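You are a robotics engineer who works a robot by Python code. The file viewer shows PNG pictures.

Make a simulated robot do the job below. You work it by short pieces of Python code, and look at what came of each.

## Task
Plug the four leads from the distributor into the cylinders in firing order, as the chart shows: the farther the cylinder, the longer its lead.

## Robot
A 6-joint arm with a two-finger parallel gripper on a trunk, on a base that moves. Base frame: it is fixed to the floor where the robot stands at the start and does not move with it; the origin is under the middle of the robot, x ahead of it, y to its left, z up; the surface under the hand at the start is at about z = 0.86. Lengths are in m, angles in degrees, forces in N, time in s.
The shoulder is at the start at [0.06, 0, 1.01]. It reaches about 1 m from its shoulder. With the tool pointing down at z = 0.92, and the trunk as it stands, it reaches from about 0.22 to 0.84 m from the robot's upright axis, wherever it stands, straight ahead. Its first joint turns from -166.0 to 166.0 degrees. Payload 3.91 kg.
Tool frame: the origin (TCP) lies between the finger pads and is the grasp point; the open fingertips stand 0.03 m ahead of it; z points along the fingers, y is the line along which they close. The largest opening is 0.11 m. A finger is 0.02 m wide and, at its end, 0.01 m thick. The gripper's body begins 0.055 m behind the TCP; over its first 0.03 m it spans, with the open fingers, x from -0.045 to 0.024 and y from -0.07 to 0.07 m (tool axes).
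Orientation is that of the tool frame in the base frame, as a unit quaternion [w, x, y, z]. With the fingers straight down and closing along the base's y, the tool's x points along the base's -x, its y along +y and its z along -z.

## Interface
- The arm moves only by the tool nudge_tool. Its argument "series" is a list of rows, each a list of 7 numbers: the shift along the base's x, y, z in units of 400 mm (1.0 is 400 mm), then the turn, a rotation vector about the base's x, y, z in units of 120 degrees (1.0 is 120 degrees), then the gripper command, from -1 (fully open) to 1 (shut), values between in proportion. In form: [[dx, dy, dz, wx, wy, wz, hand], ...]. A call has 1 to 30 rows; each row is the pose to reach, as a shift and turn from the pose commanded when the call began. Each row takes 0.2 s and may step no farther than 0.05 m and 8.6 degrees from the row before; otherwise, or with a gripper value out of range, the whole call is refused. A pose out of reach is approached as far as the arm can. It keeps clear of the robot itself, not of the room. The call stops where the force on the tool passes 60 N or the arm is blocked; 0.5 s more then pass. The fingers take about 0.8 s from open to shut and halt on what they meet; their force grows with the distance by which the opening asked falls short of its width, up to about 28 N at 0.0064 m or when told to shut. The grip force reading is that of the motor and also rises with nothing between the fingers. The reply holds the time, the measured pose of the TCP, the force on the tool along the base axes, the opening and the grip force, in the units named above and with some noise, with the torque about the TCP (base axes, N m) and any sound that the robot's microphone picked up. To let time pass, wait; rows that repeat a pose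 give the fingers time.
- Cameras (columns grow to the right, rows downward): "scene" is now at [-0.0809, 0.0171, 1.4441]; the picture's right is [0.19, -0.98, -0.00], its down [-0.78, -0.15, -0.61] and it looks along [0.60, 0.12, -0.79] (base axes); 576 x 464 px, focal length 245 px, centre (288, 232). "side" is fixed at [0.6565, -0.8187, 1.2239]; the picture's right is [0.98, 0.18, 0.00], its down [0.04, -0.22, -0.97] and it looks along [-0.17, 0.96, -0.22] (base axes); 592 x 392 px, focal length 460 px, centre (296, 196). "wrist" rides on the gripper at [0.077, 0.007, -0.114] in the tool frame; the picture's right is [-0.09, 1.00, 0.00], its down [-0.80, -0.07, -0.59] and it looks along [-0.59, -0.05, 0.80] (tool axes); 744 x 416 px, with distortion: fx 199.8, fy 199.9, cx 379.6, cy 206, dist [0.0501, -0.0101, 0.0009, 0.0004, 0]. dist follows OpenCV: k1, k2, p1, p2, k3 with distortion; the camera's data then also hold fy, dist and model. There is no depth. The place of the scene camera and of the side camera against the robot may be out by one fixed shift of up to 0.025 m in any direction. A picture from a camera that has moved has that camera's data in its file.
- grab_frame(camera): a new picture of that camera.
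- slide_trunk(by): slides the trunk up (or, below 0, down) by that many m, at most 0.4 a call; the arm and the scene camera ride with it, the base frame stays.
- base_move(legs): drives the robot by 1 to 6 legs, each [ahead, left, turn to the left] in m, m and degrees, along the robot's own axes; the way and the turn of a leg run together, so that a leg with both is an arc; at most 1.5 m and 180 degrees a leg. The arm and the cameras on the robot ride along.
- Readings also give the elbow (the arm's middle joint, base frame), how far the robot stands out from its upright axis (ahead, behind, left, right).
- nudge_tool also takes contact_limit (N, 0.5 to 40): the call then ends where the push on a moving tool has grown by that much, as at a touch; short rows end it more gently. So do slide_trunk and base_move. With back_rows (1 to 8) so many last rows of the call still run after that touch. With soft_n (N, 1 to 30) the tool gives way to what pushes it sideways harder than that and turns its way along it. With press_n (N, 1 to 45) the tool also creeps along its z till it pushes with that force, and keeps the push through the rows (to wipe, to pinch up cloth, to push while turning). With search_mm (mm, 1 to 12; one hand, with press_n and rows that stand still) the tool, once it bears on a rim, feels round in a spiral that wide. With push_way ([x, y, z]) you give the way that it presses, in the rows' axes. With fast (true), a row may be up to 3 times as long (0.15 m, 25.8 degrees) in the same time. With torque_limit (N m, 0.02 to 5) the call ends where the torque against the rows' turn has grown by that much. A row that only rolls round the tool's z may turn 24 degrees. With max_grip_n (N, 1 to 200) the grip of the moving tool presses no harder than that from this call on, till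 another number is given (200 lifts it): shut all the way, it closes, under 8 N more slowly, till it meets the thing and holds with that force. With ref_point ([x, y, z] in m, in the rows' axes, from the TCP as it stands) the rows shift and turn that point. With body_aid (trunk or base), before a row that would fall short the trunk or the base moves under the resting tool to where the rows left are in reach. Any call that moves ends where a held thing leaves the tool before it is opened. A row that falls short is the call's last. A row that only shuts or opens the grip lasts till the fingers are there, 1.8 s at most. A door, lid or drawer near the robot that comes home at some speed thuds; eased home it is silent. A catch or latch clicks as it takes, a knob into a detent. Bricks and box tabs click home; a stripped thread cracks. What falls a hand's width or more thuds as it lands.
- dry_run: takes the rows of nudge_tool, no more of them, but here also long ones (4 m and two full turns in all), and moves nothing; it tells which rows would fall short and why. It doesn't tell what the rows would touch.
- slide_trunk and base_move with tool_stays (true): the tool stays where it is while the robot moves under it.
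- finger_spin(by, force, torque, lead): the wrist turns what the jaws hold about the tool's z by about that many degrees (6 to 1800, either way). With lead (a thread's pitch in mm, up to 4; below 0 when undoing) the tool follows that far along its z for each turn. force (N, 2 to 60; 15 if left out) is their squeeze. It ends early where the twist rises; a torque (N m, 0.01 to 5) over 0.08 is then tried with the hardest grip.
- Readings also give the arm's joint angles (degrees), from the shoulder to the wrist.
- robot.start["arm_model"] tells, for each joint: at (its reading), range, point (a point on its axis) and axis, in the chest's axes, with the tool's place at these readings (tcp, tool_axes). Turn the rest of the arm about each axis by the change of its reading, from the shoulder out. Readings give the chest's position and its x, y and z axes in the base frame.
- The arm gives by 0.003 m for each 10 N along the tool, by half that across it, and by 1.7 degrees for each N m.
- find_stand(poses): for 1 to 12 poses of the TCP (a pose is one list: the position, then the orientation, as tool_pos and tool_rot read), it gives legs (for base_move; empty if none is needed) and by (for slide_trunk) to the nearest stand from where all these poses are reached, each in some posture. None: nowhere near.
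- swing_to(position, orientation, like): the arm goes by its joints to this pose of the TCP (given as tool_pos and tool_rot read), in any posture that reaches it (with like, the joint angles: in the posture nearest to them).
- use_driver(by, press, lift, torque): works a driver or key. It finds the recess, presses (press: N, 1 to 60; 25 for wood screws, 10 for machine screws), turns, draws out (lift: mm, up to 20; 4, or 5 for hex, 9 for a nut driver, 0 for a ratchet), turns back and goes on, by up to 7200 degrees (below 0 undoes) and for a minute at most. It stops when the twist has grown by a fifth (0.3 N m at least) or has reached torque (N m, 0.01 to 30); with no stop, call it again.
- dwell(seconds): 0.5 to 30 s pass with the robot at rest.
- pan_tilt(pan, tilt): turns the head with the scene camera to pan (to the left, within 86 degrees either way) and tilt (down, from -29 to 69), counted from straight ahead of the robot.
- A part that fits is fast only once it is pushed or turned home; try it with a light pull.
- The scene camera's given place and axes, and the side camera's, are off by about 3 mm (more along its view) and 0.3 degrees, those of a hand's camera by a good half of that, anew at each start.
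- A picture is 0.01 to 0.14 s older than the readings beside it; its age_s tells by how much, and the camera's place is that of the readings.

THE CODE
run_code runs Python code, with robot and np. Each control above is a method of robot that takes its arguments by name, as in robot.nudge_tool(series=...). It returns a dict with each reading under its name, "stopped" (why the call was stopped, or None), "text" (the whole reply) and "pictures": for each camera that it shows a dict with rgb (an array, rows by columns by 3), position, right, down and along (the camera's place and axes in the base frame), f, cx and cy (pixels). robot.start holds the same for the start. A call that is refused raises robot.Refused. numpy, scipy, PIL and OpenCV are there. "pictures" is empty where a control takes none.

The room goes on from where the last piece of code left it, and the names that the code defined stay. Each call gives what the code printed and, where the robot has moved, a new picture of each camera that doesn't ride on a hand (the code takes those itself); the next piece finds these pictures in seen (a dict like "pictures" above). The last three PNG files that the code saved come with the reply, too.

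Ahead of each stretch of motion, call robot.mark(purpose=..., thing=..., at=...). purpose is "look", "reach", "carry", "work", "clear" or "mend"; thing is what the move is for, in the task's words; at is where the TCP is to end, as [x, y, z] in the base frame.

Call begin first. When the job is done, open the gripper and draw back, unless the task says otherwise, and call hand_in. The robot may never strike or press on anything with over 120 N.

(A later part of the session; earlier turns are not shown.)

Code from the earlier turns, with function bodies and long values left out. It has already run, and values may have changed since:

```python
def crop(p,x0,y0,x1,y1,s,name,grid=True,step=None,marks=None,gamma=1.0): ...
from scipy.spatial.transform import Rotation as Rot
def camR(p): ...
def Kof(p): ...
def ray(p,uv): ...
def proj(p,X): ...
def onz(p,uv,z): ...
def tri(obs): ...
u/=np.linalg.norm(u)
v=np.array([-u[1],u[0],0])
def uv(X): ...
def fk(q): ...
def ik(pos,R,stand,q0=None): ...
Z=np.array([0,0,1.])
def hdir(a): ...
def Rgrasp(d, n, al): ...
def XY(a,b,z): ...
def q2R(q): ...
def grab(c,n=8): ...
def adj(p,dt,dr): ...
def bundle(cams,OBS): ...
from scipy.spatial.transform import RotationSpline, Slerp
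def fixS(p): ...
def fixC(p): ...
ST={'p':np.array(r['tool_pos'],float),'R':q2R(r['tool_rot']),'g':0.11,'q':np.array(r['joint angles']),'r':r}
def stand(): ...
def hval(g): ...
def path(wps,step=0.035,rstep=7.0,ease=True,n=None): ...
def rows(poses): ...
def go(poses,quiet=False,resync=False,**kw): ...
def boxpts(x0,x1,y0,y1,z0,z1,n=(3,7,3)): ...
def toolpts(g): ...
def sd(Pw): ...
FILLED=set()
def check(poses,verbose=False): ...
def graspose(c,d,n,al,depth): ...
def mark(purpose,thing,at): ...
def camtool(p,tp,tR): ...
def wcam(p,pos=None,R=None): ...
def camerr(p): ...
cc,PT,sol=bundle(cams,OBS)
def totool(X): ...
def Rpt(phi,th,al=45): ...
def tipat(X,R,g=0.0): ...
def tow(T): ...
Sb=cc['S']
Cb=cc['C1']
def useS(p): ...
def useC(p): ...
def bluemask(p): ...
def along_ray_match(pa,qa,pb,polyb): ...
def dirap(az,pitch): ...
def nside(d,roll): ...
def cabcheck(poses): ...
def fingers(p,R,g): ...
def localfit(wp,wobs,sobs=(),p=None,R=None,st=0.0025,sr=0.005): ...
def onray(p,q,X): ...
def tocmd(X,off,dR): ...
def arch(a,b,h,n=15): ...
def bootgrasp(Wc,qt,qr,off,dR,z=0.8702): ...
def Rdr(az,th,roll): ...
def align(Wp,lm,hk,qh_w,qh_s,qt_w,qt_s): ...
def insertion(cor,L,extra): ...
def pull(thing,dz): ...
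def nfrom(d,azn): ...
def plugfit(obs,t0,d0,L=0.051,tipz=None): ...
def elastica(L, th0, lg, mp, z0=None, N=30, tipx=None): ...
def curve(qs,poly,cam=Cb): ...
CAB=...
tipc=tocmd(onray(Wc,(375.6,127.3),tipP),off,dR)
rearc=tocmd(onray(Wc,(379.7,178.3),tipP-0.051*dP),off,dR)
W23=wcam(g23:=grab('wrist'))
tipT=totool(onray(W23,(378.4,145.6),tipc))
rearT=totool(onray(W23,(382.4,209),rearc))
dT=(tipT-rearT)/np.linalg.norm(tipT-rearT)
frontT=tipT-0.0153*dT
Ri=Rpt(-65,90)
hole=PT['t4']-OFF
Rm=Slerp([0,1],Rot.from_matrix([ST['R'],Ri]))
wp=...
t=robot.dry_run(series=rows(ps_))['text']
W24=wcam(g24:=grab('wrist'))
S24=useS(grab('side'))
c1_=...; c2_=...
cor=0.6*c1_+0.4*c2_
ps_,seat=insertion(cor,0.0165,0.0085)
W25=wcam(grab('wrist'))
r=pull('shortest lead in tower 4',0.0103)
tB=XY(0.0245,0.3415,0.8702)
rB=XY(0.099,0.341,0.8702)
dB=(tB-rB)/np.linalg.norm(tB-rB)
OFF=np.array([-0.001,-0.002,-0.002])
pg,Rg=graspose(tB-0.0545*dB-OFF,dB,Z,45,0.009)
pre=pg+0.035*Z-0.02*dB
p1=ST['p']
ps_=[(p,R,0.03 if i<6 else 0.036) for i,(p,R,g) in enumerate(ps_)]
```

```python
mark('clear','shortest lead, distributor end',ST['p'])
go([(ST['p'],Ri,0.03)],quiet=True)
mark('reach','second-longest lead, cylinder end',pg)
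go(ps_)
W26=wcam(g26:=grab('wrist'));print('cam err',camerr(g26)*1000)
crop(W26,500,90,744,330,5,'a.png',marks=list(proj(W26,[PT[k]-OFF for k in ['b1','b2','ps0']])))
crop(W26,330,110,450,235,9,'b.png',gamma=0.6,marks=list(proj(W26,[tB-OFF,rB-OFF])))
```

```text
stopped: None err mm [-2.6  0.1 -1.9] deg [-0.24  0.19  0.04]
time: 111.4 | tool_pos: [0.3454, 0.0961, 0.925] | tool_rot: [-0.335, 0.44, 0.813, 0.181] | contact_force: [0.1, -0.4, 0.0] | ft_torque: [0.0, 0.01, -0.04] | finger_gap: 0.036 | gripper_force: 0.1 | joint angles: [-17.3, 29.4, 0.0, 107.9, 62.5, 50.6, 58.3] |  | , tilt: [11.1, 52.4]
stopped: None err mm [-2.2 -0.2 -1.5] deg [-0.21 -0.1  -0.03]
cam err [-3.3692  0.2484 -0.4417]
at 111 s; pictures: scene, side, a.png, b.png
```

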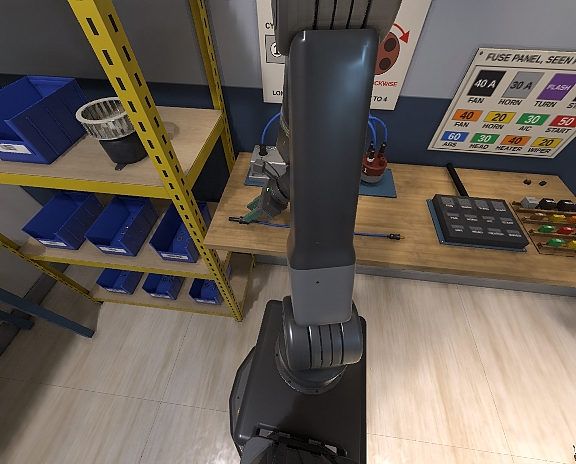

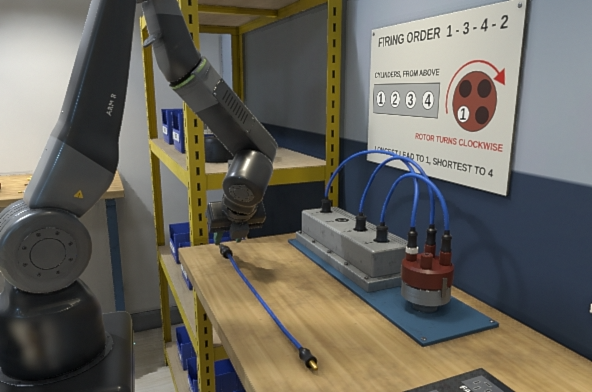

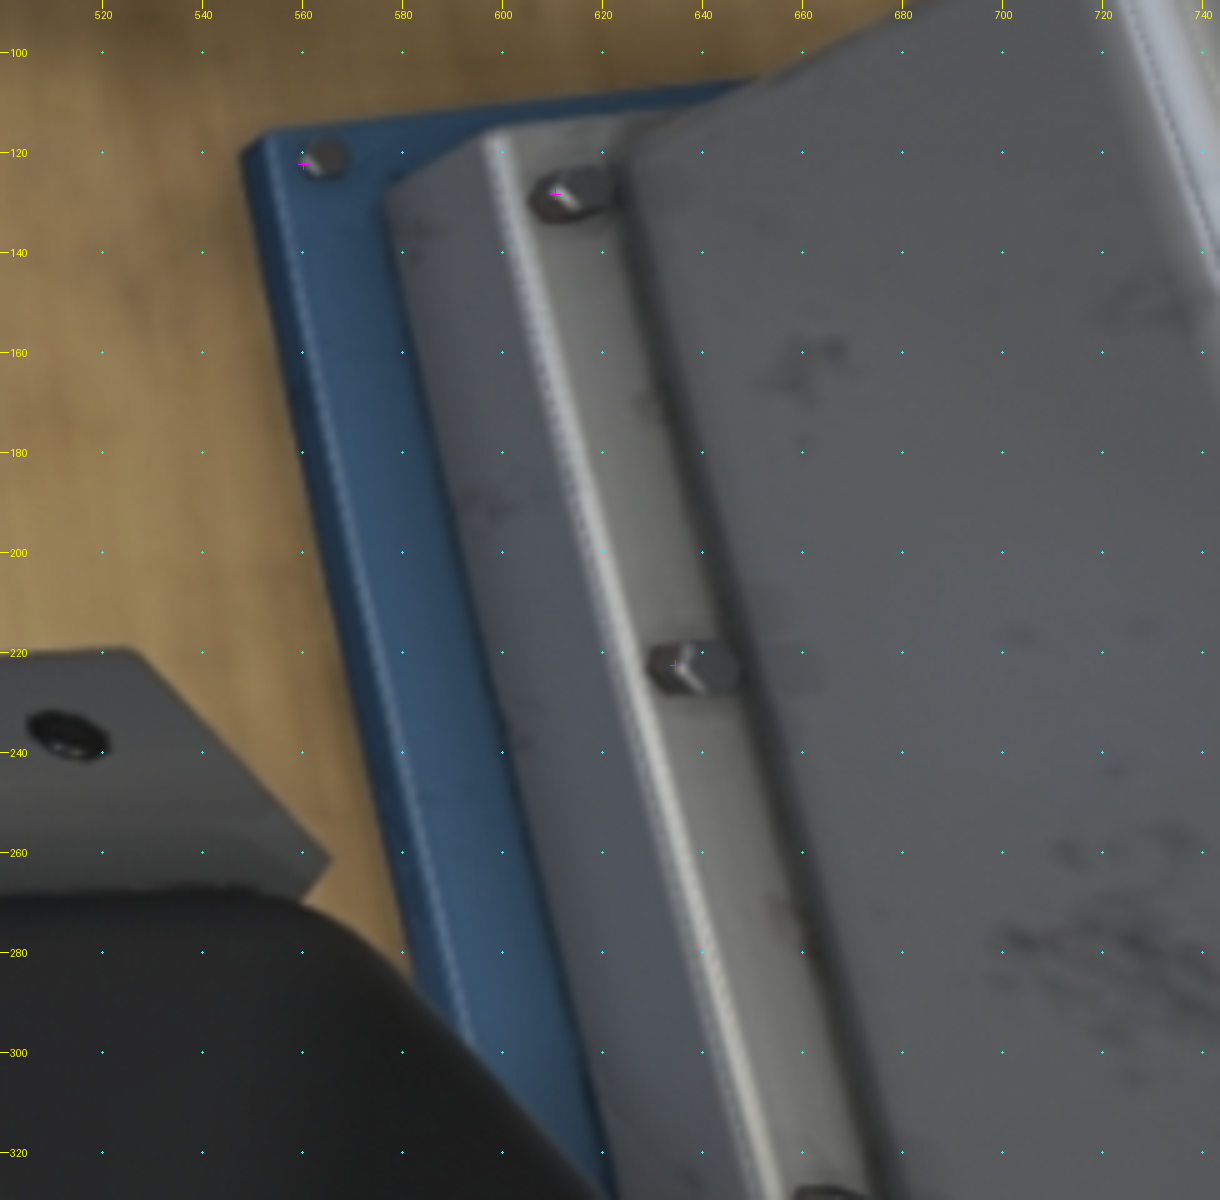

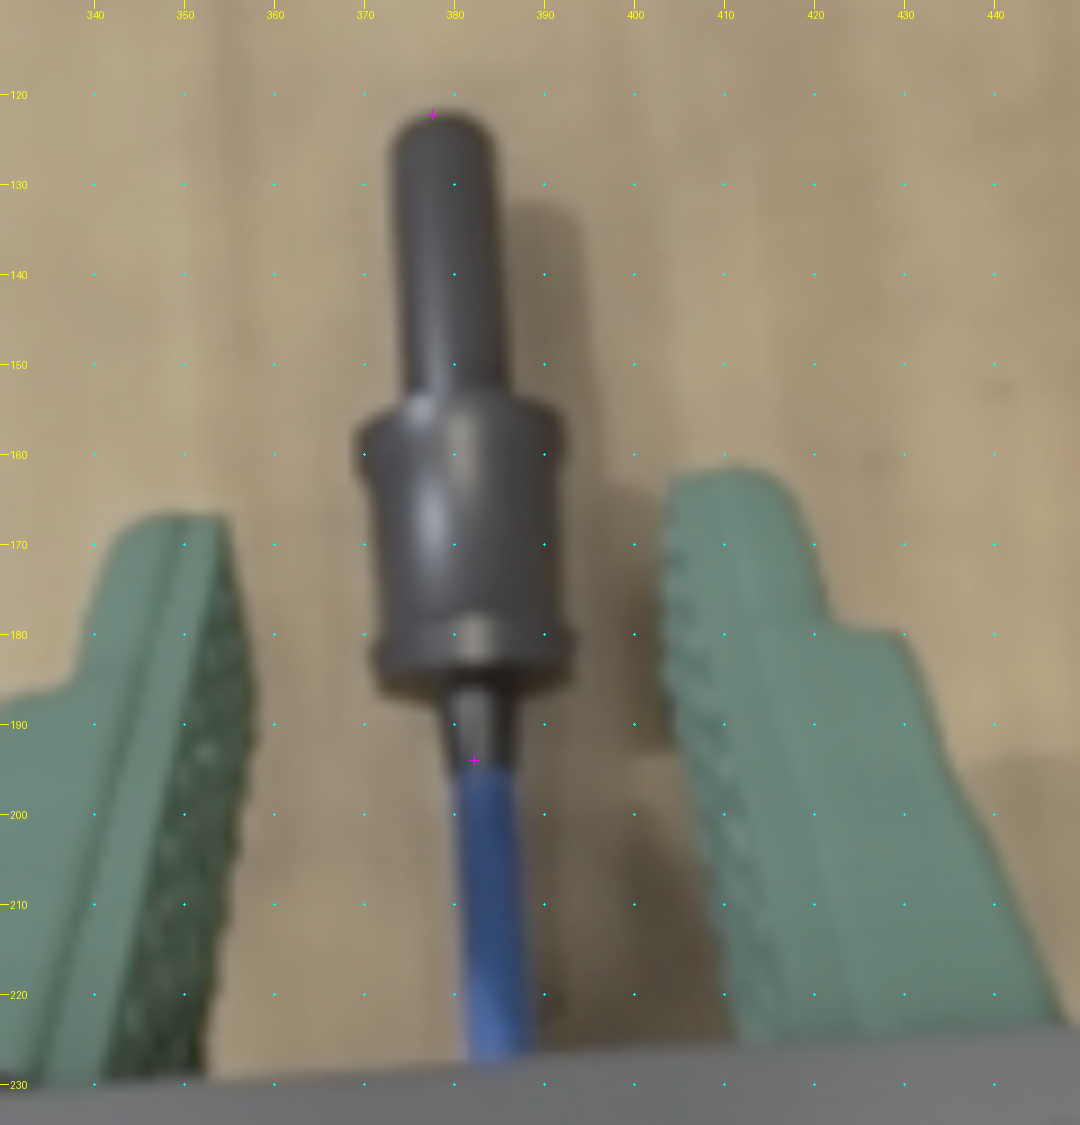

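```python
off,dR=localfit(W26,[(PT['b1'],(614.5,128.5),1.2),(PT['b2'],(639,223.3),1.2),(PT['ps0'],(564.5,121.5),1.2)])
Wc=wcam(W26,ST['p']+off,dR@ST['R'])
pg,Rg,tB,rB=bootgrasp(Wc,(378.6,121.7),(383.2,195.3),off,dR)
print(pg)
pg[2]=np.clip(pg[2],0.8922,0.8932);pg=pg-0.0007*dB
ps_=[(p,R,0.036) for p,R,g in path([(pg,Rg,0.036)],step=0.016)]
mark('reach','second-longest lead, cylinder end',pg)
go(ps_+[(pg,Rg,0.036),(pg,Rg,0.0)])
W27=wcam(g27:=grab('wrist'));print('cam err',camerr(g27)*1000)
crop(W27,330,100,450,235,9,'b.png',gamma=0.6,marks=list(proj(W27,[tB,rB])))
```

```text
off mm [-2.6081 -2.3808 -2.5766] deg [-0.1565  0.0849  0.061 ] res [ 0.3 -0.3  0.1  0.  -1.   0.5]
len 0.07599016344609752 az 123.07637193997381 c [0.0778 0.344  0.8729]
[0.3374 0.1136 0.8922]
time: 113.5 | tool_pos: [0.3377, 0.1134, 0.894] | tool_rot: [-0.337, 0.44, 0.813, 0.181] | contact_force: [0.1, 0.1, 0.2] | mean force: [-0.18, 0.21, -0.37] | ft_torque: [0.03, -0.02, -0.01] | finger_gap: 0.0217 | gripper_force: 28.3 | joint angles: [-19.5, 34.9, 0.0, 107.5, 67.5, 47.3, 53.2] |  | , tilt: [11.1, 52.4]
stopped: None err mm [-0.1  0.4  1.8] deg [-0.1   0.09  0.13]
cam err [-2.1124 -0.6169  2.2426]
at 114 s; pictures: scene, side, b.png
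```

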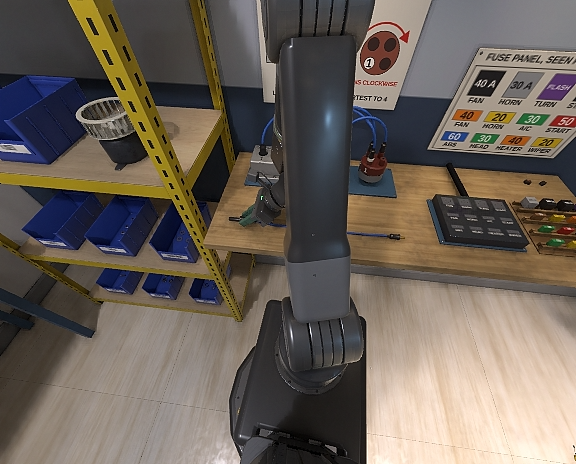

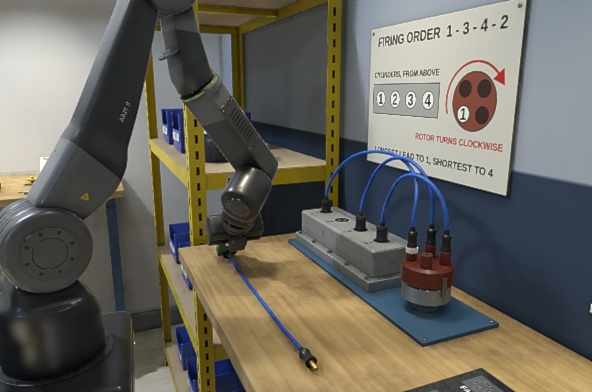

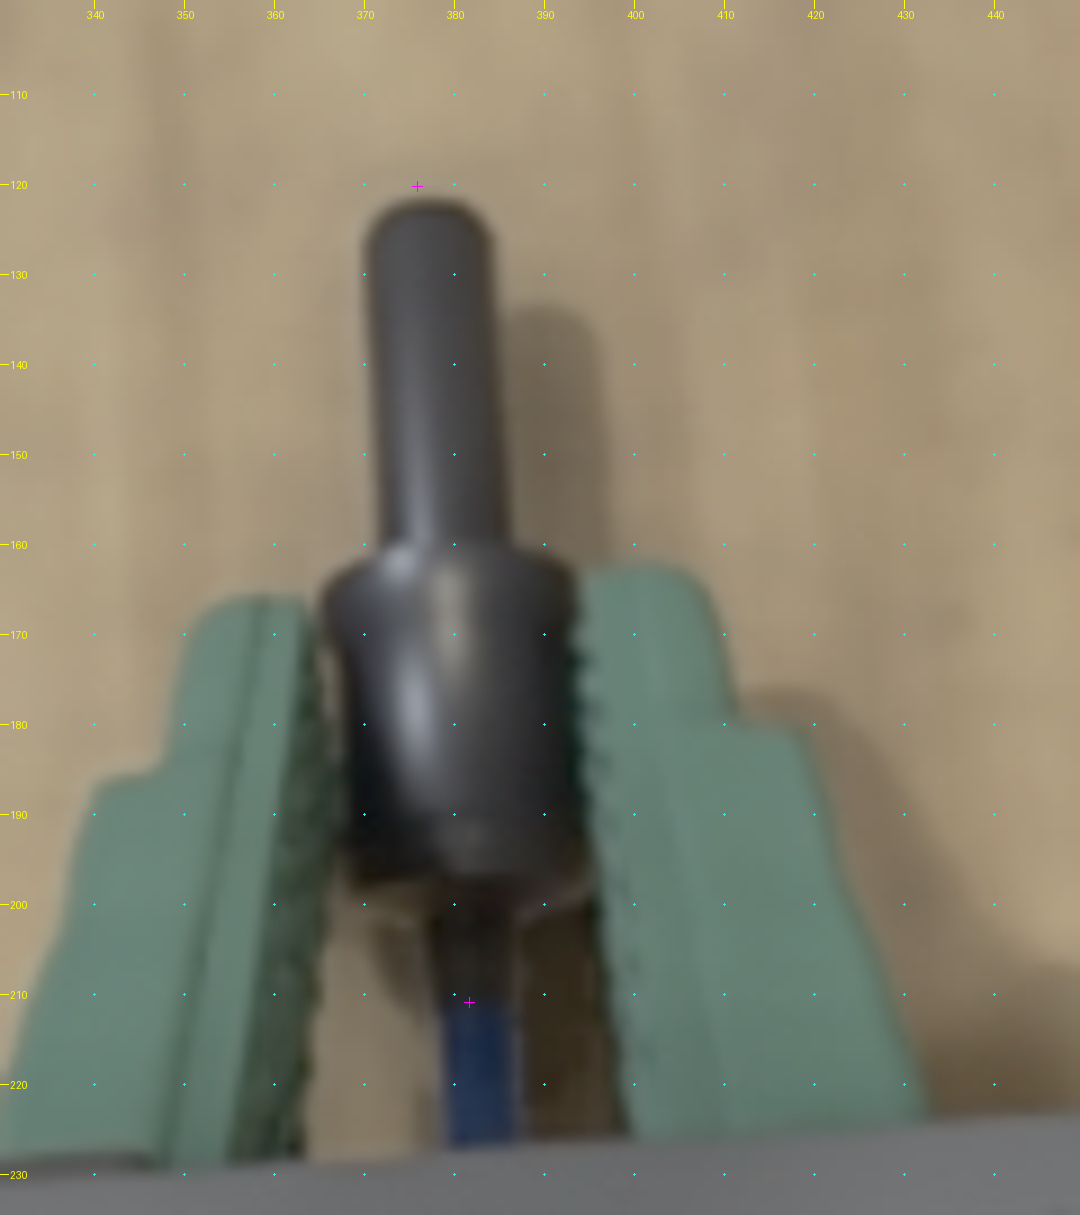

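```python
tipT=totool(onray(W27,(377.1,122.0),tB));rearT=totool(onray(W27,(382.6,211.2),rB));dT=(tipT-rearT)/np.linalg.norm(tipT-rearT);frontT=tipT-0.0363*dT
print(tipT,rearT,dT)
Ri=Rpt(197,90);OFF=np.array([-0.0005,-0.001,-0.0005])
hole=PT['c2']-OFF
t0=tow(tipT)
wp=[tipat(t0+0.035*Z+0.004*u,Rdr(123,6,-1)),tipat(XY(0.095,0.40,0.94),Rdr(115,45,-22)),tipat(XY(0.15,0.51,0.972),Rdr(100,74,-64)),tipat(hole+0.021*Z-0.012*v-0.003*u,Rdr(92,86,-96)),tipat(hole+0.011*Z,Ri)]
ps_=path(wp,step=0.025,rstep=7)
check([(p+OFF,R,0.021) for p,R,g in ps_],True);cabcheck([(p+OFF,R,0.021) for p,R,g in ps_])
print([np.round(uv(p+R@tipT),3) for p,R,g in ps_])
```

```text
[0.034  0.0009 0.0624] [-0.0186  0.0007  0.0089] [0.7016 0.0016 0.7126]
0 [0.0933 0.3428 0.9   ] [-20.  34. 108.  66.  47.  55.] 0.021
1 [0.0938 0.3426 0.9177] [-21.  30. 107.  61.  46.  62.] 0.021
2 [0.0957 0.3429 0.9407] [-25.  25. 107.  52.  45.  73.] 0.021
3 [0.1    0.3464 0.956 ] [-29.  22. 107.  41.  42.  85.] 0.021
4 [0.1052 0.3517 0.9668] [-33.  19. 107.  30.  40.  95.] 0.021
5 [0.1109 0.3581 0.9756] [-36.  18. 107.  19.  39. 106.] 0.021
6 [0.1167 0.3655 0.9835] [-38.  18. 108.   7.  40. 115.] 0.021
7 [0.1226 0.3738 0.991 ] [-40.  18. 108.  -3.  41. 123.] 0.021
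8 [0.1282 0.3835 0.999 ] [-42.  18. 108. -13.  43. 130.] 0.021
9 [0.1331 0.3957 1.0078] [-43.  19. 107. -21.  46. 134.] 0.021
10 [0.1372 0.4103 1.0161] [-44.  20. 106. -28.  48. 135.] 0.021
11 [0.1408 0.4261 1.0235] [-44.  21. 105. -34.  50. 135.] 0.021
12 [0.1443 0.4427 1.03  ] [-43.  23. 104. -39.  51. 134.] 0.021
13 [0.1477 0.46   1.0352] [-42.  24. 103. -45.  51. 132.] 0.021
14 [0.1512 0.4779 1.0386] [-41.  25. 103. -50.  50. 129.] 0.021
15 [0.1552 0.496  1.0391] [-39.  27. 103. -55.  48. 125.] 0.021
16 [0.1589 0.5127 1.0381] [-37.  28. 102. -60.  45. 121.] 0.021
17 [0.1623 0.5279 1.0364] [-35.  29. 102. -64.  42. 117.] 0.021
18 [0.165  0.5414 1.0341] [-33.  29. 102. -67.  38. 113.] 0.021
19 [0.1669 0.5527 1.0307] [-32.  30. 102. -69.  34. 107.] 0.021
20 [0.1679 0.5595 1.0255] [-30.  31. 102. -71.  31. 103.] 0.021
21 [0.1682 0.5622 1.0228] [-30.  31. 102. -72.  30. 102.] 0.021
22 rows; q end [-30.  31. 102. -72.  30. 102.] min|J5| 30.0 max step [ 4.  5.  1. 11.  4. 11.]
[(('finger', 'table'), 10, 0)]
D {'finger': [214, 212, 210, 207, 201, 194, 187, 180, 170, 158, 144, 131, 116, 102, 87, 73, 59, 47, 38, 33, 32, 32], 'body': [162, 161, 164, 166, 166, 164, 162, 159, 154, 147, 137, 127, 118, 108, 99, 88, 78, 69, 59, 49, 42, 39], 'cam': [210, 213, 219, 224, 227, 229, 230, 229, 227, 222, 217, 210, 202, 193, 182, 171, 160, 150, 142, 136, 133, 132]}
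C {'finger': [243, 240, 239, 238, 236, 232, 224, 214, 202, 188, 172, 158, 143, 130, 117, 102, 86, 71, 61, 55, 54, 54], 'body': [174, 173, 178, 181, 184, 185, 185, 186, 185, 183, 181, 178, 171, 166, 159, 148, 133, 117, 104, 91, 79, 73], 'cam': [236, 242, 255, 268, 277, 283, 287, 290, 291, 291, 290, 286, 282, 275, 266, 253, 237, 221, 205, 191, 181, 176]}
A {'finger': [287, 285, 284, 282, 279, 276, 273, 265, 254, 241, 227, 215, 203, 192, 177, 162, 150, 141, 135, 133, 132, 132], 'body': [216, 216, 219, 222, 227, 232, 233, 236, 236, 233, 230, 228, 226, 222, 212, 197, 184, 170, 154, 140, 131, 127], 'cam': [275, 282, 297, 312, 324, 333, 338, 342, 345, 346, 346, 344, 341, 334, 322, 307, 291, 275, 259, 244, 233, 228]}
[array([0.025, 0.345, 0.879]), array([0.026, 0.345, 0.895]), array([0.03 , 0.346, 0.912]), array([0.038, 0.35 , 0.92 ]), array([0.048, 0.357, 0.925]), array([0.058, 0.366, 0.928]), array([0.069, 0.375, 0.931]), array([0.081, 0.386, 0.934]), array([0.093, 0.398, 0.939]), array([0.104, 0.412, 0.945]), array([0.114, 0.428, 0.951]), array([0.123, 0.445, 0.957]), array([0.131, 0.463, 0.963]), array([0.139, 0.481, 0.968]), array([0.146, 0.5  , 0.971]), array([0.153, 0.518, 0.972]), array([0.159, 0.535, 0.971]), array([0.164, 0.55 , 0.969]), array([0.168, 0.564, 0.967]), array([0.17 , 0.574, 0.963]), array([0.172, 0.58 , 0.958]), array([0.173, 0.583, 0.955])]
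at 114 s; pictures: none, as the robot has not moved
```

```python
mark('carry','second-longest lead, cylinder end, to cylinder 2',tipat(hole-0.036*Z,Ri)[0])
go(ps_)
W28=wcam(g28:=grab('wrist'));print('cam err',camerr(g28)*1000);S28=useS(grab('side'))
crop(W28,290,70,470,230,7,'a.png',gamma=0.6,marks=list(proj(W28,[tow(tipT),tow(frontT),tow(rearT)]+[PT[k]-OFF for k in ['c2']])))
crop(S28,310,170,380,240,15,'b.png',gamma=0.7,marks=list(proj(S28,[tow(tipT)+OFF,tow(frontT)+OFF,PT['c2']])))
```

```text
time: 119.0 | tool_pos: [0.561, 0.1725, 1.0221] | tool_rot: [0.378, -0.139, 0.914, 0.057] | contact_force: [-0.5, -0.2, -0.1] | ft_torque: [0.09, 0.04, -0.02] | finger_gap: 0.0217 | gripper_force: 27.7 | joint angles: [-29.8, 30.8, 0.0, 102.0, -70.9, 30.2, 100.9] |  | , tilt: [11.1, 52.4]
stopped: None err mm [-0.9  0.7 -1.2] deg [-0.07  0.05  0.27]
cam err [-1.3916  0.1743 -0.5342]
at 119 s; pictures: scene, side, a.png, b.png
```

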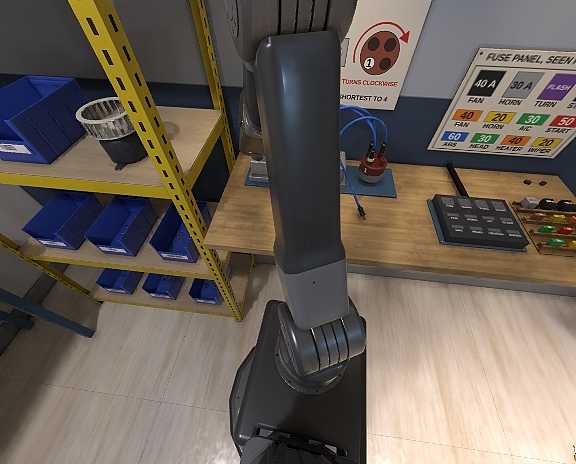

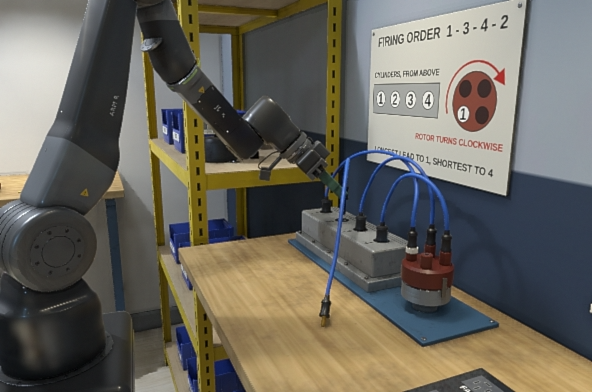

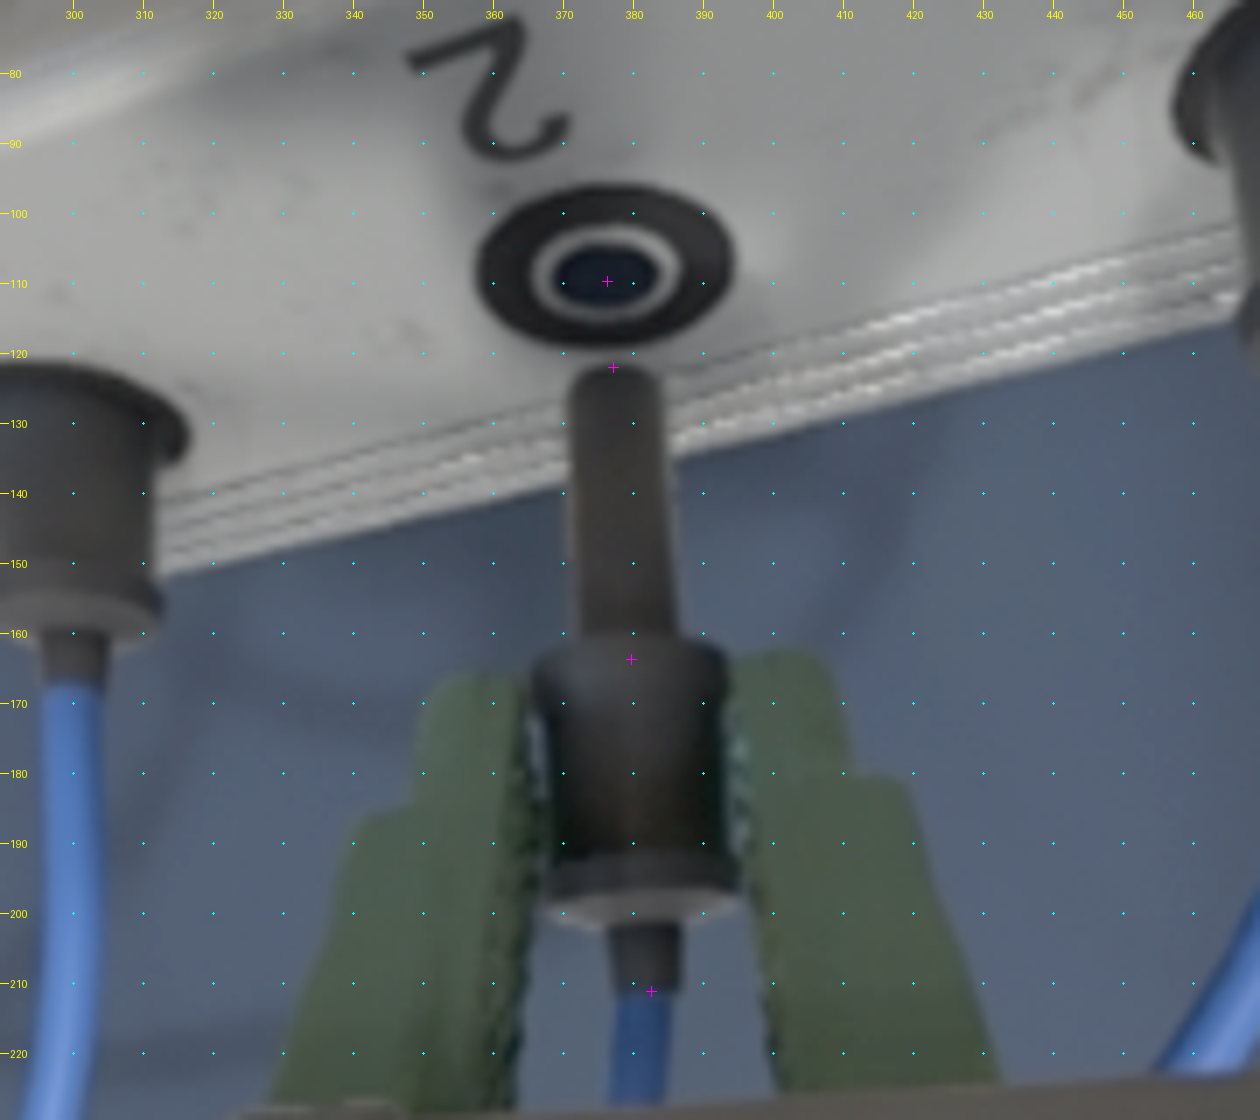

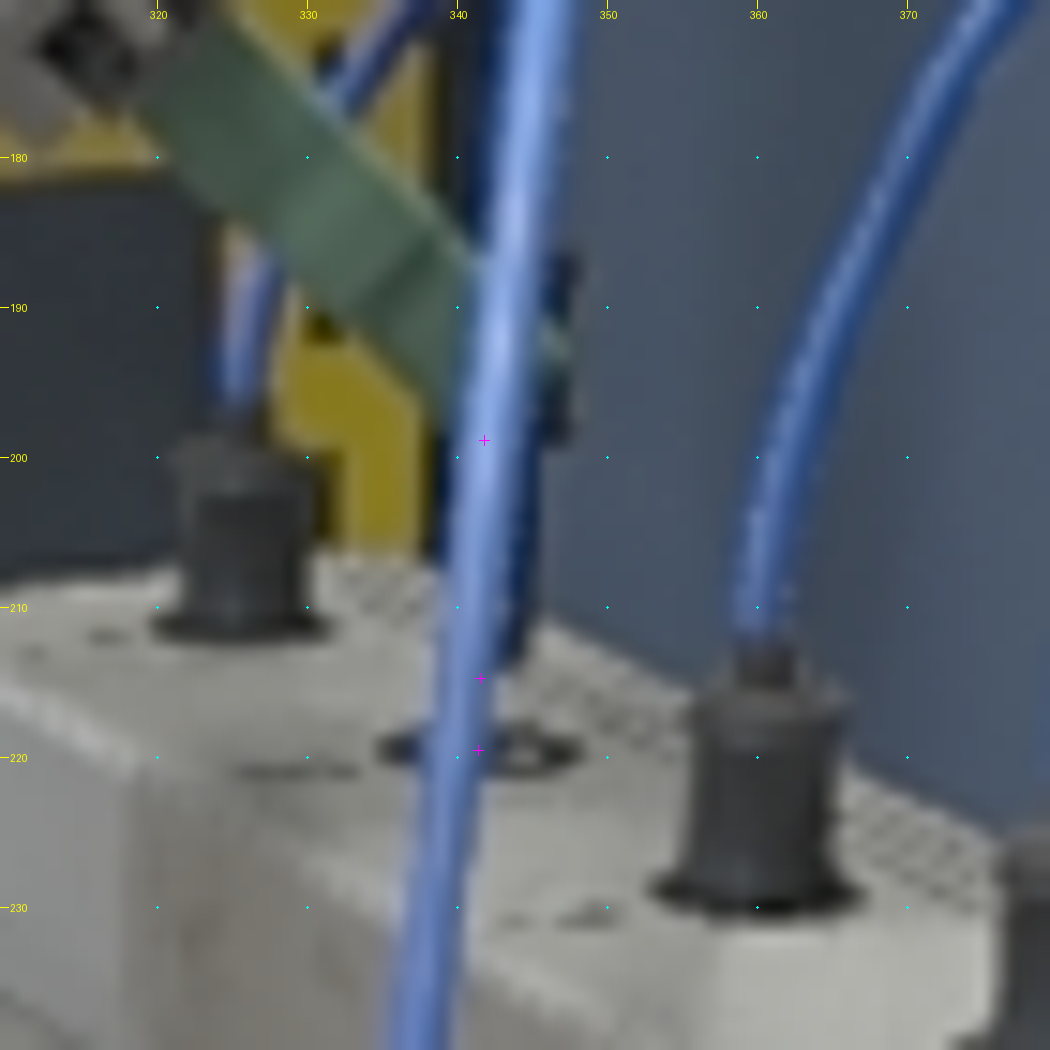

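```python
c1_,c2_=align(W28,[(PT['c2'],(376.1,108.8),0.4)],'c2',(376.1,108.8),(341.4,219.5),(377.3,122.0),(342.25,214.3))
cor=0.7*c1_+0.3*c2_;print(cor*1000)
assert np.linalg.norm(cor[:2])<0.004 and -0.015<cor[2]<-0.009
ps_,seat=insertion(cor,0.0363,0.0085)
mark('work','second-longest lead into cylinder 2',seat)
r=go(ps_,contact_limit=26)
print('vs seat',(np.array(r['tool_pos'])-seat)*1000)
W29=wcam(grab('wrist'))
crop(W29,310,120,450,230,8,'a.png',gamma=0.6)
```

```text
off mm [ 0.0883 -0.6907 -0.131 ] deg [-0.005  -0.0004 -0.0012] res [-0. -0.]
tri [ -1.3206  -0.7315 -11.4403] [array([-0.1,  0.2]), array([0.1, 0.6])] [array([-0.,  0.]), array([0., 0.])] model [ -0.5889  -0.303  -11.3685]
[ -1.1011  -0.603  -11.4188]
time: 122.0 | tool_pos: [0.5598, 0.1715, 0.9758] | tool_rot: [0.385, -0.138, 0.911, 0.057] | contact_force: [1.3, 0.6, 18.8] | ft_torque: [0.02, -0.34, 0.06] | finger_gap: 0.0217 | gripper_force: 28.0 | joint angles: [-27.6, 35.7, 0.0, 105.6, -88.9, 27.5, 119.0] |  | , tilt: [11.1, 52.4] | heard: snap
stopped: None err mm [-1.   0.3  8.7] deg [ 0.1  -0.8   0.17]
vs seat [-0.9931  0.2844  0.2475]
at 122 s; pictures: scene, side, a.png
```

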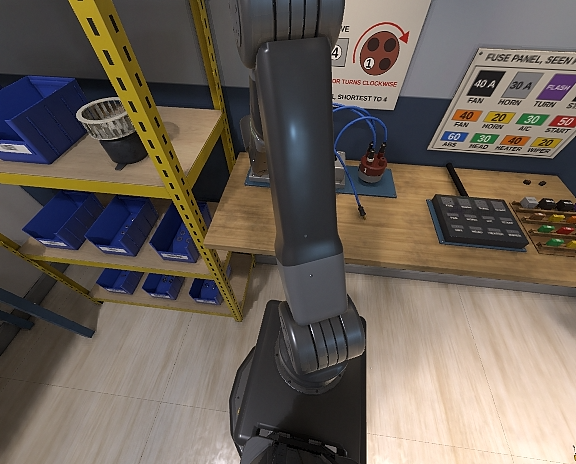

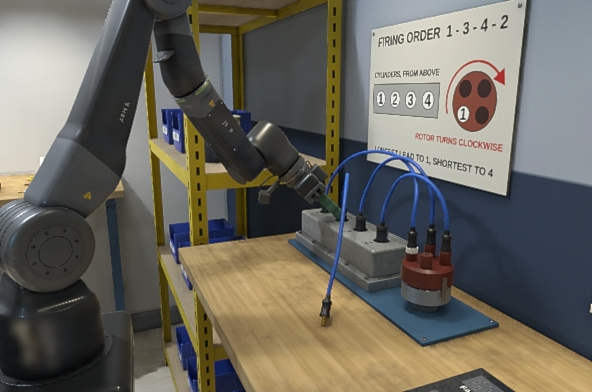

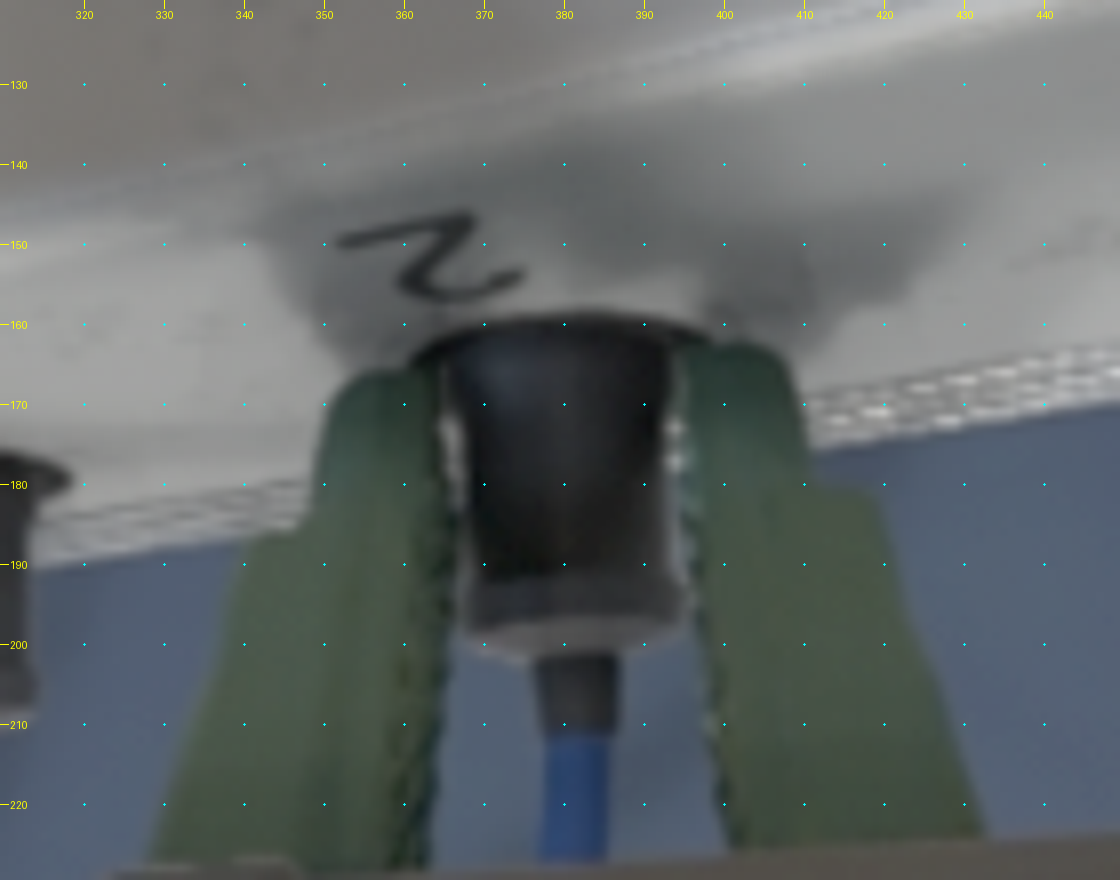

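```python
r=pull('second-longest lead in cylinder 2',0.0102)
FILLED.add('c2')
W29=wcam(grab('wrist'));S29=useS(grab('side'));C29=useC(grab('scene'))
crop(W29,0,0,744,416,2,'a.png',step=50)
crop(S29,300,275,360,340,14,'b.png',gamma=0.7)
crop(C29,325,140,395,230,12,'c.png',gamma=0.7)
```

```text
time: 122.9 | tool_pos: [0.5605, 0.1723, 0.9763] | tool_rot: [0.376, -0.138, 0.914, 0.055] | contact_force: [-2.9, 0.6, -7.5] | mean force: [-1.79, 1.28, -5.73] | ft_torque: [0.0, 0.09, 0.05] | finger_gap: 0.0217 | gripper_force: 28.4 | joint angles: [-27.8, 35.3, 0.0, 105.1, -85.1, 27.2, 115.5] |  | , tilt: [11.1, 52.4]
stopped: None err mm [-0.3  1.1 -1. ] deg [-0.27  0.24  0.1 ]
at 123 s; pictures: scene, side, a.png, b.png, c.png
```

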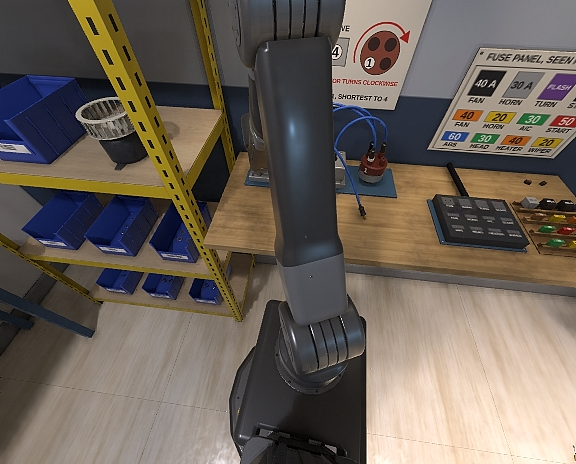

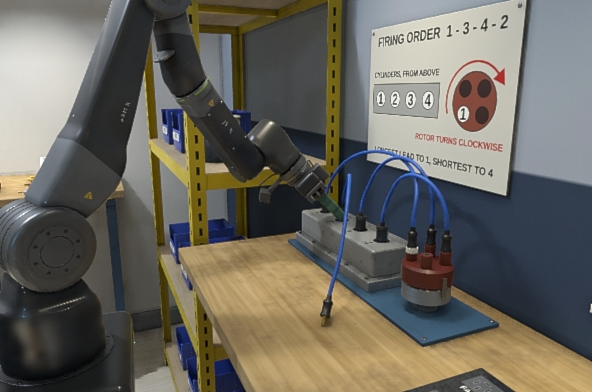

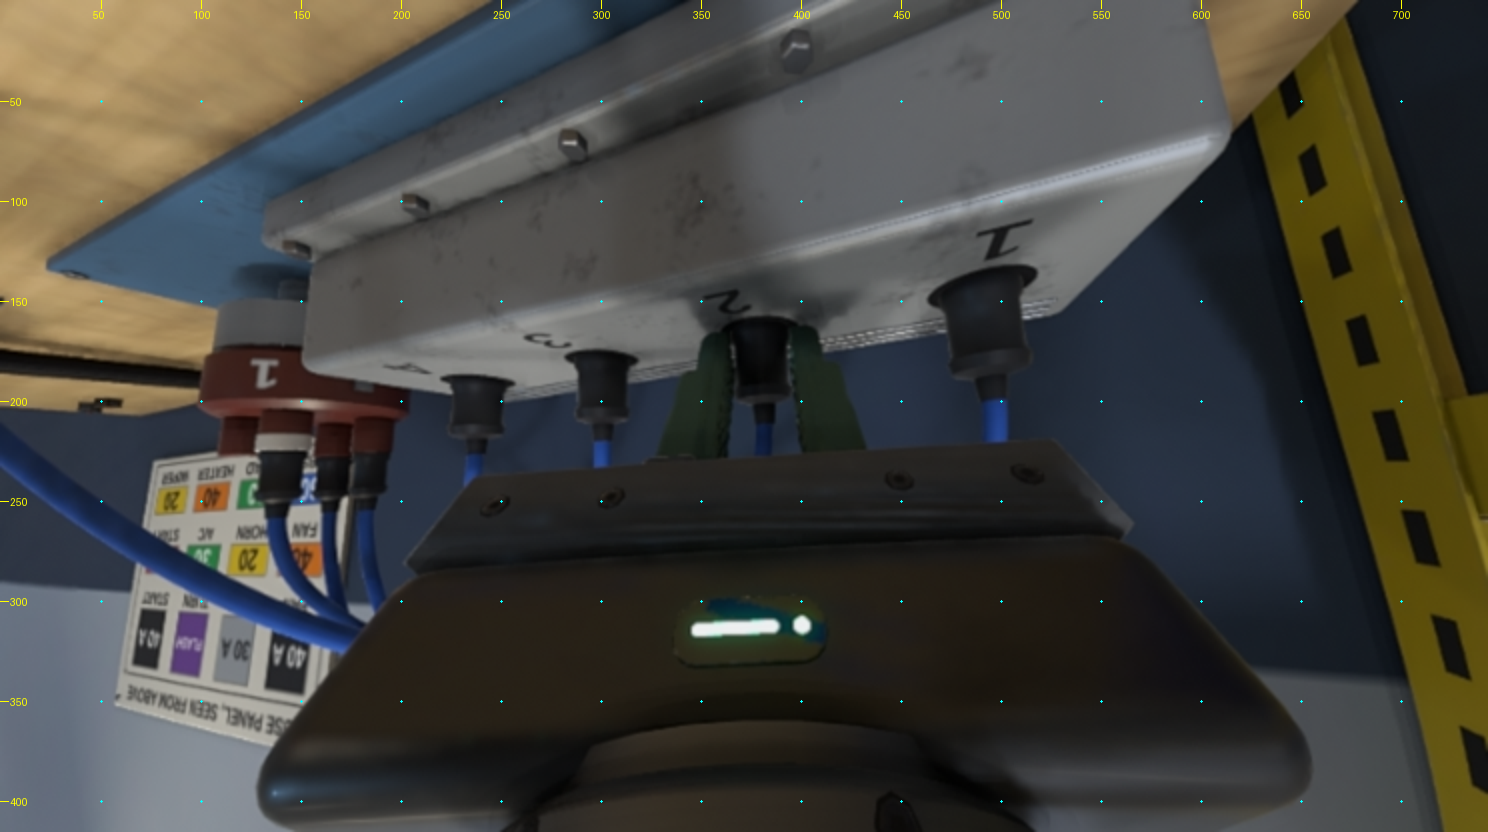

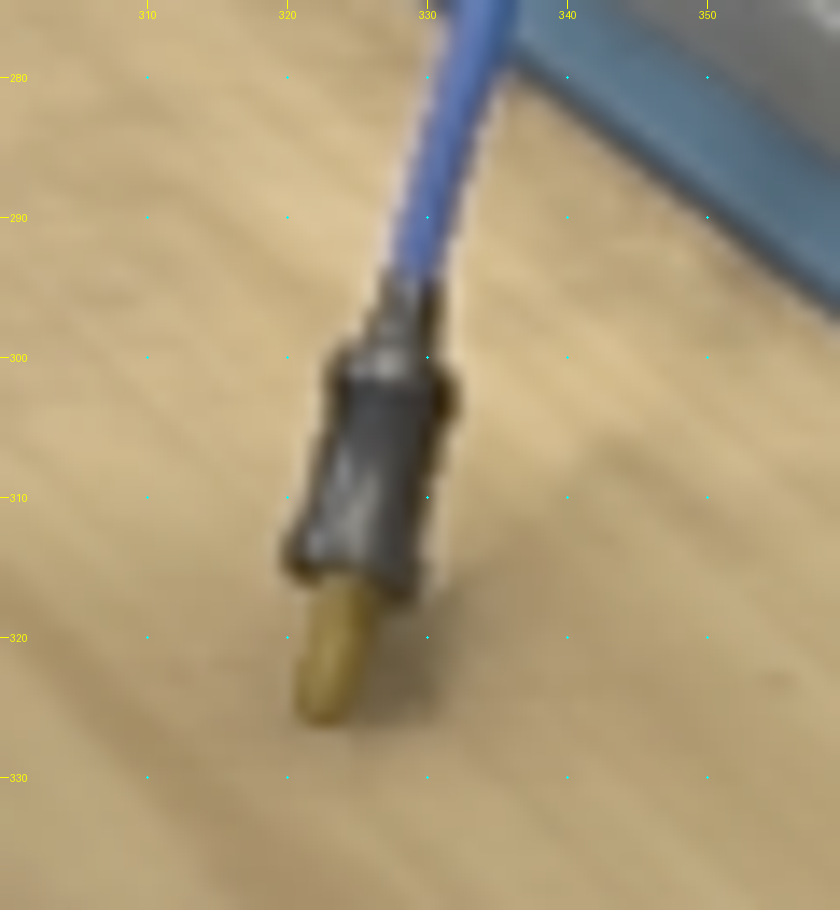

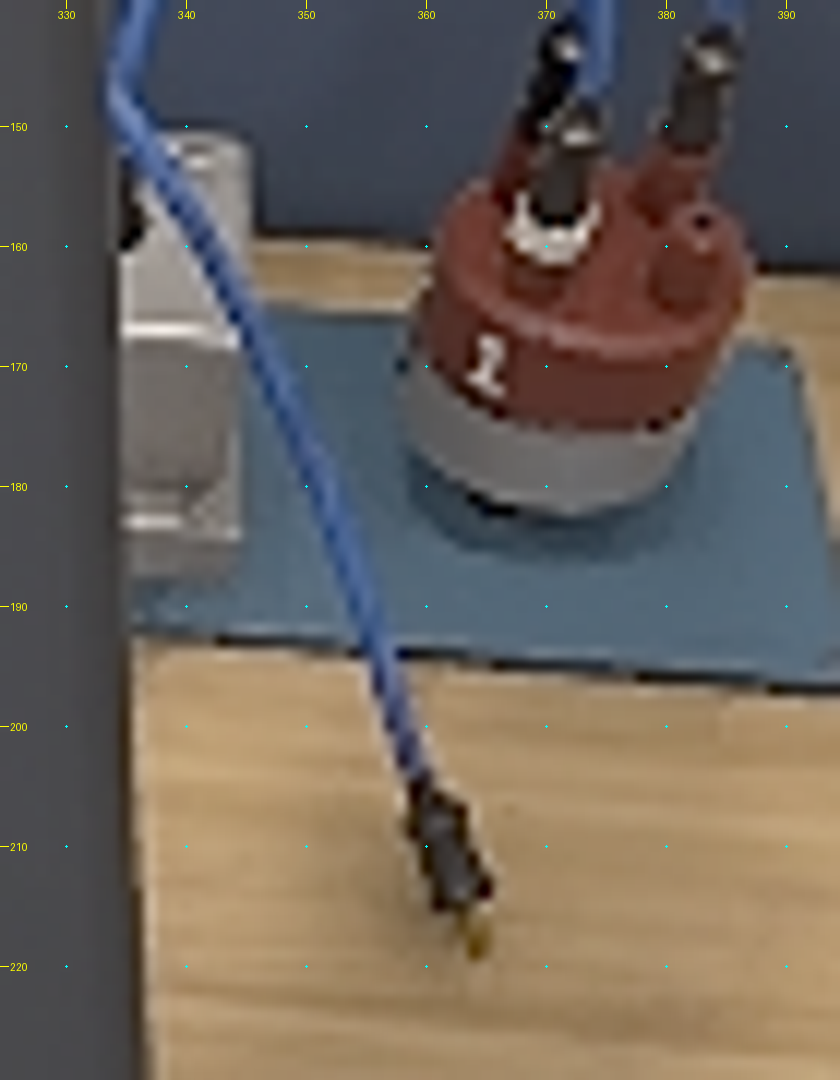

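```python
obsB=[(Sb,0,(322.6,326.0),0.4),(Sb,1,(329,294.3),0.4),(Cb,0,(364.3,219),0.7),(Cb,1,(359.3,204),0.7)]
tipP,dP=plugfit(obsB,XY(0.44,0.4,0.86),dirap(-100,50),tipz=0.8598)
polyS=np.array([(329,294),(334,276),(339,252),(343.5,227),(346.5,205),(348.5,185),(349,175)],float)
cab=[tipP-0.051*dP]+curve([(354.5,190),(349,176),(342,161),(334.5,148.5)],polyS)
CAB['B']=np.array(cab+[XY(0.26,0.535,1.062),XY(0.21,0.565,1.055),XY(0.18,0.579,1.02),PT['c2']+0.04*Z])
OFF=np.array([-0.001,-0.001,-0.0005])
cP=tipP-0.033*dP
pg,Rg=graspose(cP,dP,nfrom(dP,-105),45,0.009);pg=pg-OFF
pre=pg-0.045*Rg[:,2]
p1=ST['p']
ps_=path([(p1-0.04*Ri[:,2],Rpt(197,88),0.04),(XY(0.215,0.45,1.025),Rpt(205,68),0.04),(XY(0.35,0.375,0.995),Rpt(235,53),0.034),(pre,Rg,0.034)],step=0.032,rstep=7)
ps_=[(p,R,0.04 if i<5 else 0.034) for i,(p,R,g) in enumerate(ps_)]
check(ps_,True);cabcheck(ps_);check([(pg,Rg,0.034)])
```

```text
tip [0.4453 0.4002 0.8597] az,pitch [-100.9722   51.7522] sd [0.0006 0.0013 0.0008 1.8662 2.5329] res [-0.1 -0.3 -0.2  0.5 -0.  -0.8  0.4 -0.4 -0.1]
(354.5, 190) [0.4014 0.4451 0.933 ]
(349, 176) [0.379  0.4659 0.9671]
(342, 161) [0.3527 0.4877 1.0018]
(334.5, 148.5) [0.3268 0.5064 1.0286]
0 [0.1641 0.5557 0.9855] [-29.  34. 105. -82.  28. 113.] 0.04
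1 [0.1598 0.5402 1.0022] [-31.  31. 106. -74.  30. 107.] 0.04
2 [0.1656 0.5125 1.0137] [-33.  27. 107. -61.  31.  94.] 0.04
3 [0.1814 0.4873 1.0202] [-33.  23. 107. -43.  32.  75.] 0.04
4 [0.2006 0.4646 1.024 ] [-31.  20. 106. -27.  36.  57.] 0.04
5 [0.2227 0.4429 1.0248] [-28.  17. 106. -17.  40.  42.] 0.034
6 [0.2464 0.4229 1.0219] [-24.  15. 106. -10.  43.  28.] 0.034
7 [0.2712 0.405  1.017 ] [-19.  14. 107.  -4.  46.  15.] 0.034
8 [0.2974 0.3898 1.0105] [-15.  14. 107.   0.  48.   1.] 0.034
9 [0.3249 0.3788 1.0027] [ -9.  14. 108.   3.  50. -12.] 0.034
10 [0.3542 0.3751 0.9936] [ -4.  15. 108.   4.  50. -24.] 0.034
11 [0.3827 0.3793 0.9821] [  0.  18. 107.   4.  49. -36.] 0.034
12 [0.409  0.389  0.9687] [  4.  21. 105.   5.  47. -46.] 0.034
13 [0.4273 0.3991 0.9584] [  7.  24. 103.   5.  46. -53.] 0.034
14 [0.4354 0.4045 0.9537] [  8.  25. 102.   5.  46. -56.] 0.034
15 rows; q end [  8.  25. 102.   5.  46. -56.] min|J5| 28.0 max step [ 5.  4.  2. 18.  4. 19.]
[(('finger', 'c2'), 7, 0), (('finger', 'block'), 12, 0), (('finger', 'c1'), 26, 0), (('finger', 'c3'), 39, 0)]
D {'finger': [33, 34, 56, 86, 117, 151, 179, 185, 187, 185, 174, 161, 146, 135, 130], 'body': [33, 50, 75, 94, 112, 131, 147, 153, 156, 153, 145, 132, 117, 106, 101], 'cam': [132, 150, 179, 206, 229, 251, 267, 270, 269, 265, 257, 245, 230, 218, 213]}
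C {'finger': [49, 56, 69, 83, 100, 119, 138, 158, 178, 197, 202, 198, 184, 173, 168], 'body': [74, 91, 106, 111, 116, 123, 132, 143, 153, 162, 167, 165, 153, 142, 137], 'cam': [180, 196, 215, 227, 235, 245, 254, 262, 270, 276, 278, 275, 265, 254, 249]}
A {'finger': [127, 132, 135, 134, 135, 140, 147, 157, 168, 177, 177, 174, 171, 167, 164], 'body': [123, 138, 149, 149, 146, 144, 141, 140, 142, 145, 145, 141, 135, 127, 123], 'cam': [233, 245, 258, 262, 262, 260, 260, 261, 262, 260, 257, 252, 242, 234, 230]}
B {'finger': [17, 20, 40, 61, 72, 78, 83, 82, 77, 70, 58, 42, 29, 24, 25], 'body': [26, 43, 61, 67, 69, 76, 82, 85, 86, 85, 83, 78, 71, 64, 61], 'cam': [143, 157, 173, 180, 186, 194, 199, 202, 202, 201, 197, 189, 180, 174, 172]}
row 0 IK err 0.01933399270383242
1 rows; q end [  27.   31.  109. -164.  -35.   94.] min|J5| 35.0 max step [55.  4.  4. 79. 62. 21.]
[(('finger', 'table'), 16, 0)]
at 123 s; pictures: none, as the robot has not moved
```

```python
mark('clear','second-longest lead, cylinder end',ST['p'])
go([(ST['p'],Ri,0.04)],quiet=True)
mark('reach','second-longest lead, distributor end',pg)
go(ps_)
W30=wcam(g30:=grab('wrist'));print('cam err',camerr(g30)*1000);S30=useS(grab('side'))
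crop(W30,200,110,440,240,6,'a.png',step=10,marks=list(proj(W30,[PT[k]-OFF for k in ['t2','ps1','ps2','b5']])))
crop(W30,335,120,435,235,10,'b.png',gamma=0.6,marks=list(proj(W30,[tipP-OFF,cP-OFF,tipP-0.051*dP-OFF])))
crop(S30,290,260,365,340,12,'c.png',gamma=0.7,marks=list(proj(Sb,fingers(ST['p']+OFF,ST['R'],0.0364))))
```

```text
stopped: None err mm [-1.1  0.7 -1.9] deg [-0.07 -0.1   0.03]
time: 129.4 | tool_pos: [0.5774, -0.1403, 0.9537] | tool_rot: [0.062, -0.609, 0.791, 0.017] | contact_force: [0.2, -0.5, -0.2] | ft_torque: [0.01, 0.02, 0.02] | finger_gap: 0.0342 | gripper_force: 0.0 | joint angles: [7.4, 24.9, 0.0, 102.5, 5.1, 46.2, -56.3] |  | , tilt: [11.1, 52.4]
stopped: None err mm [-0.5 -1.3  0. ] deg [0.06 0.38 0.02]
cam err [-1.545  -0.1133  1.1832]
at 129 s; pictures: scene, side, a.png, b.png, c.png
```

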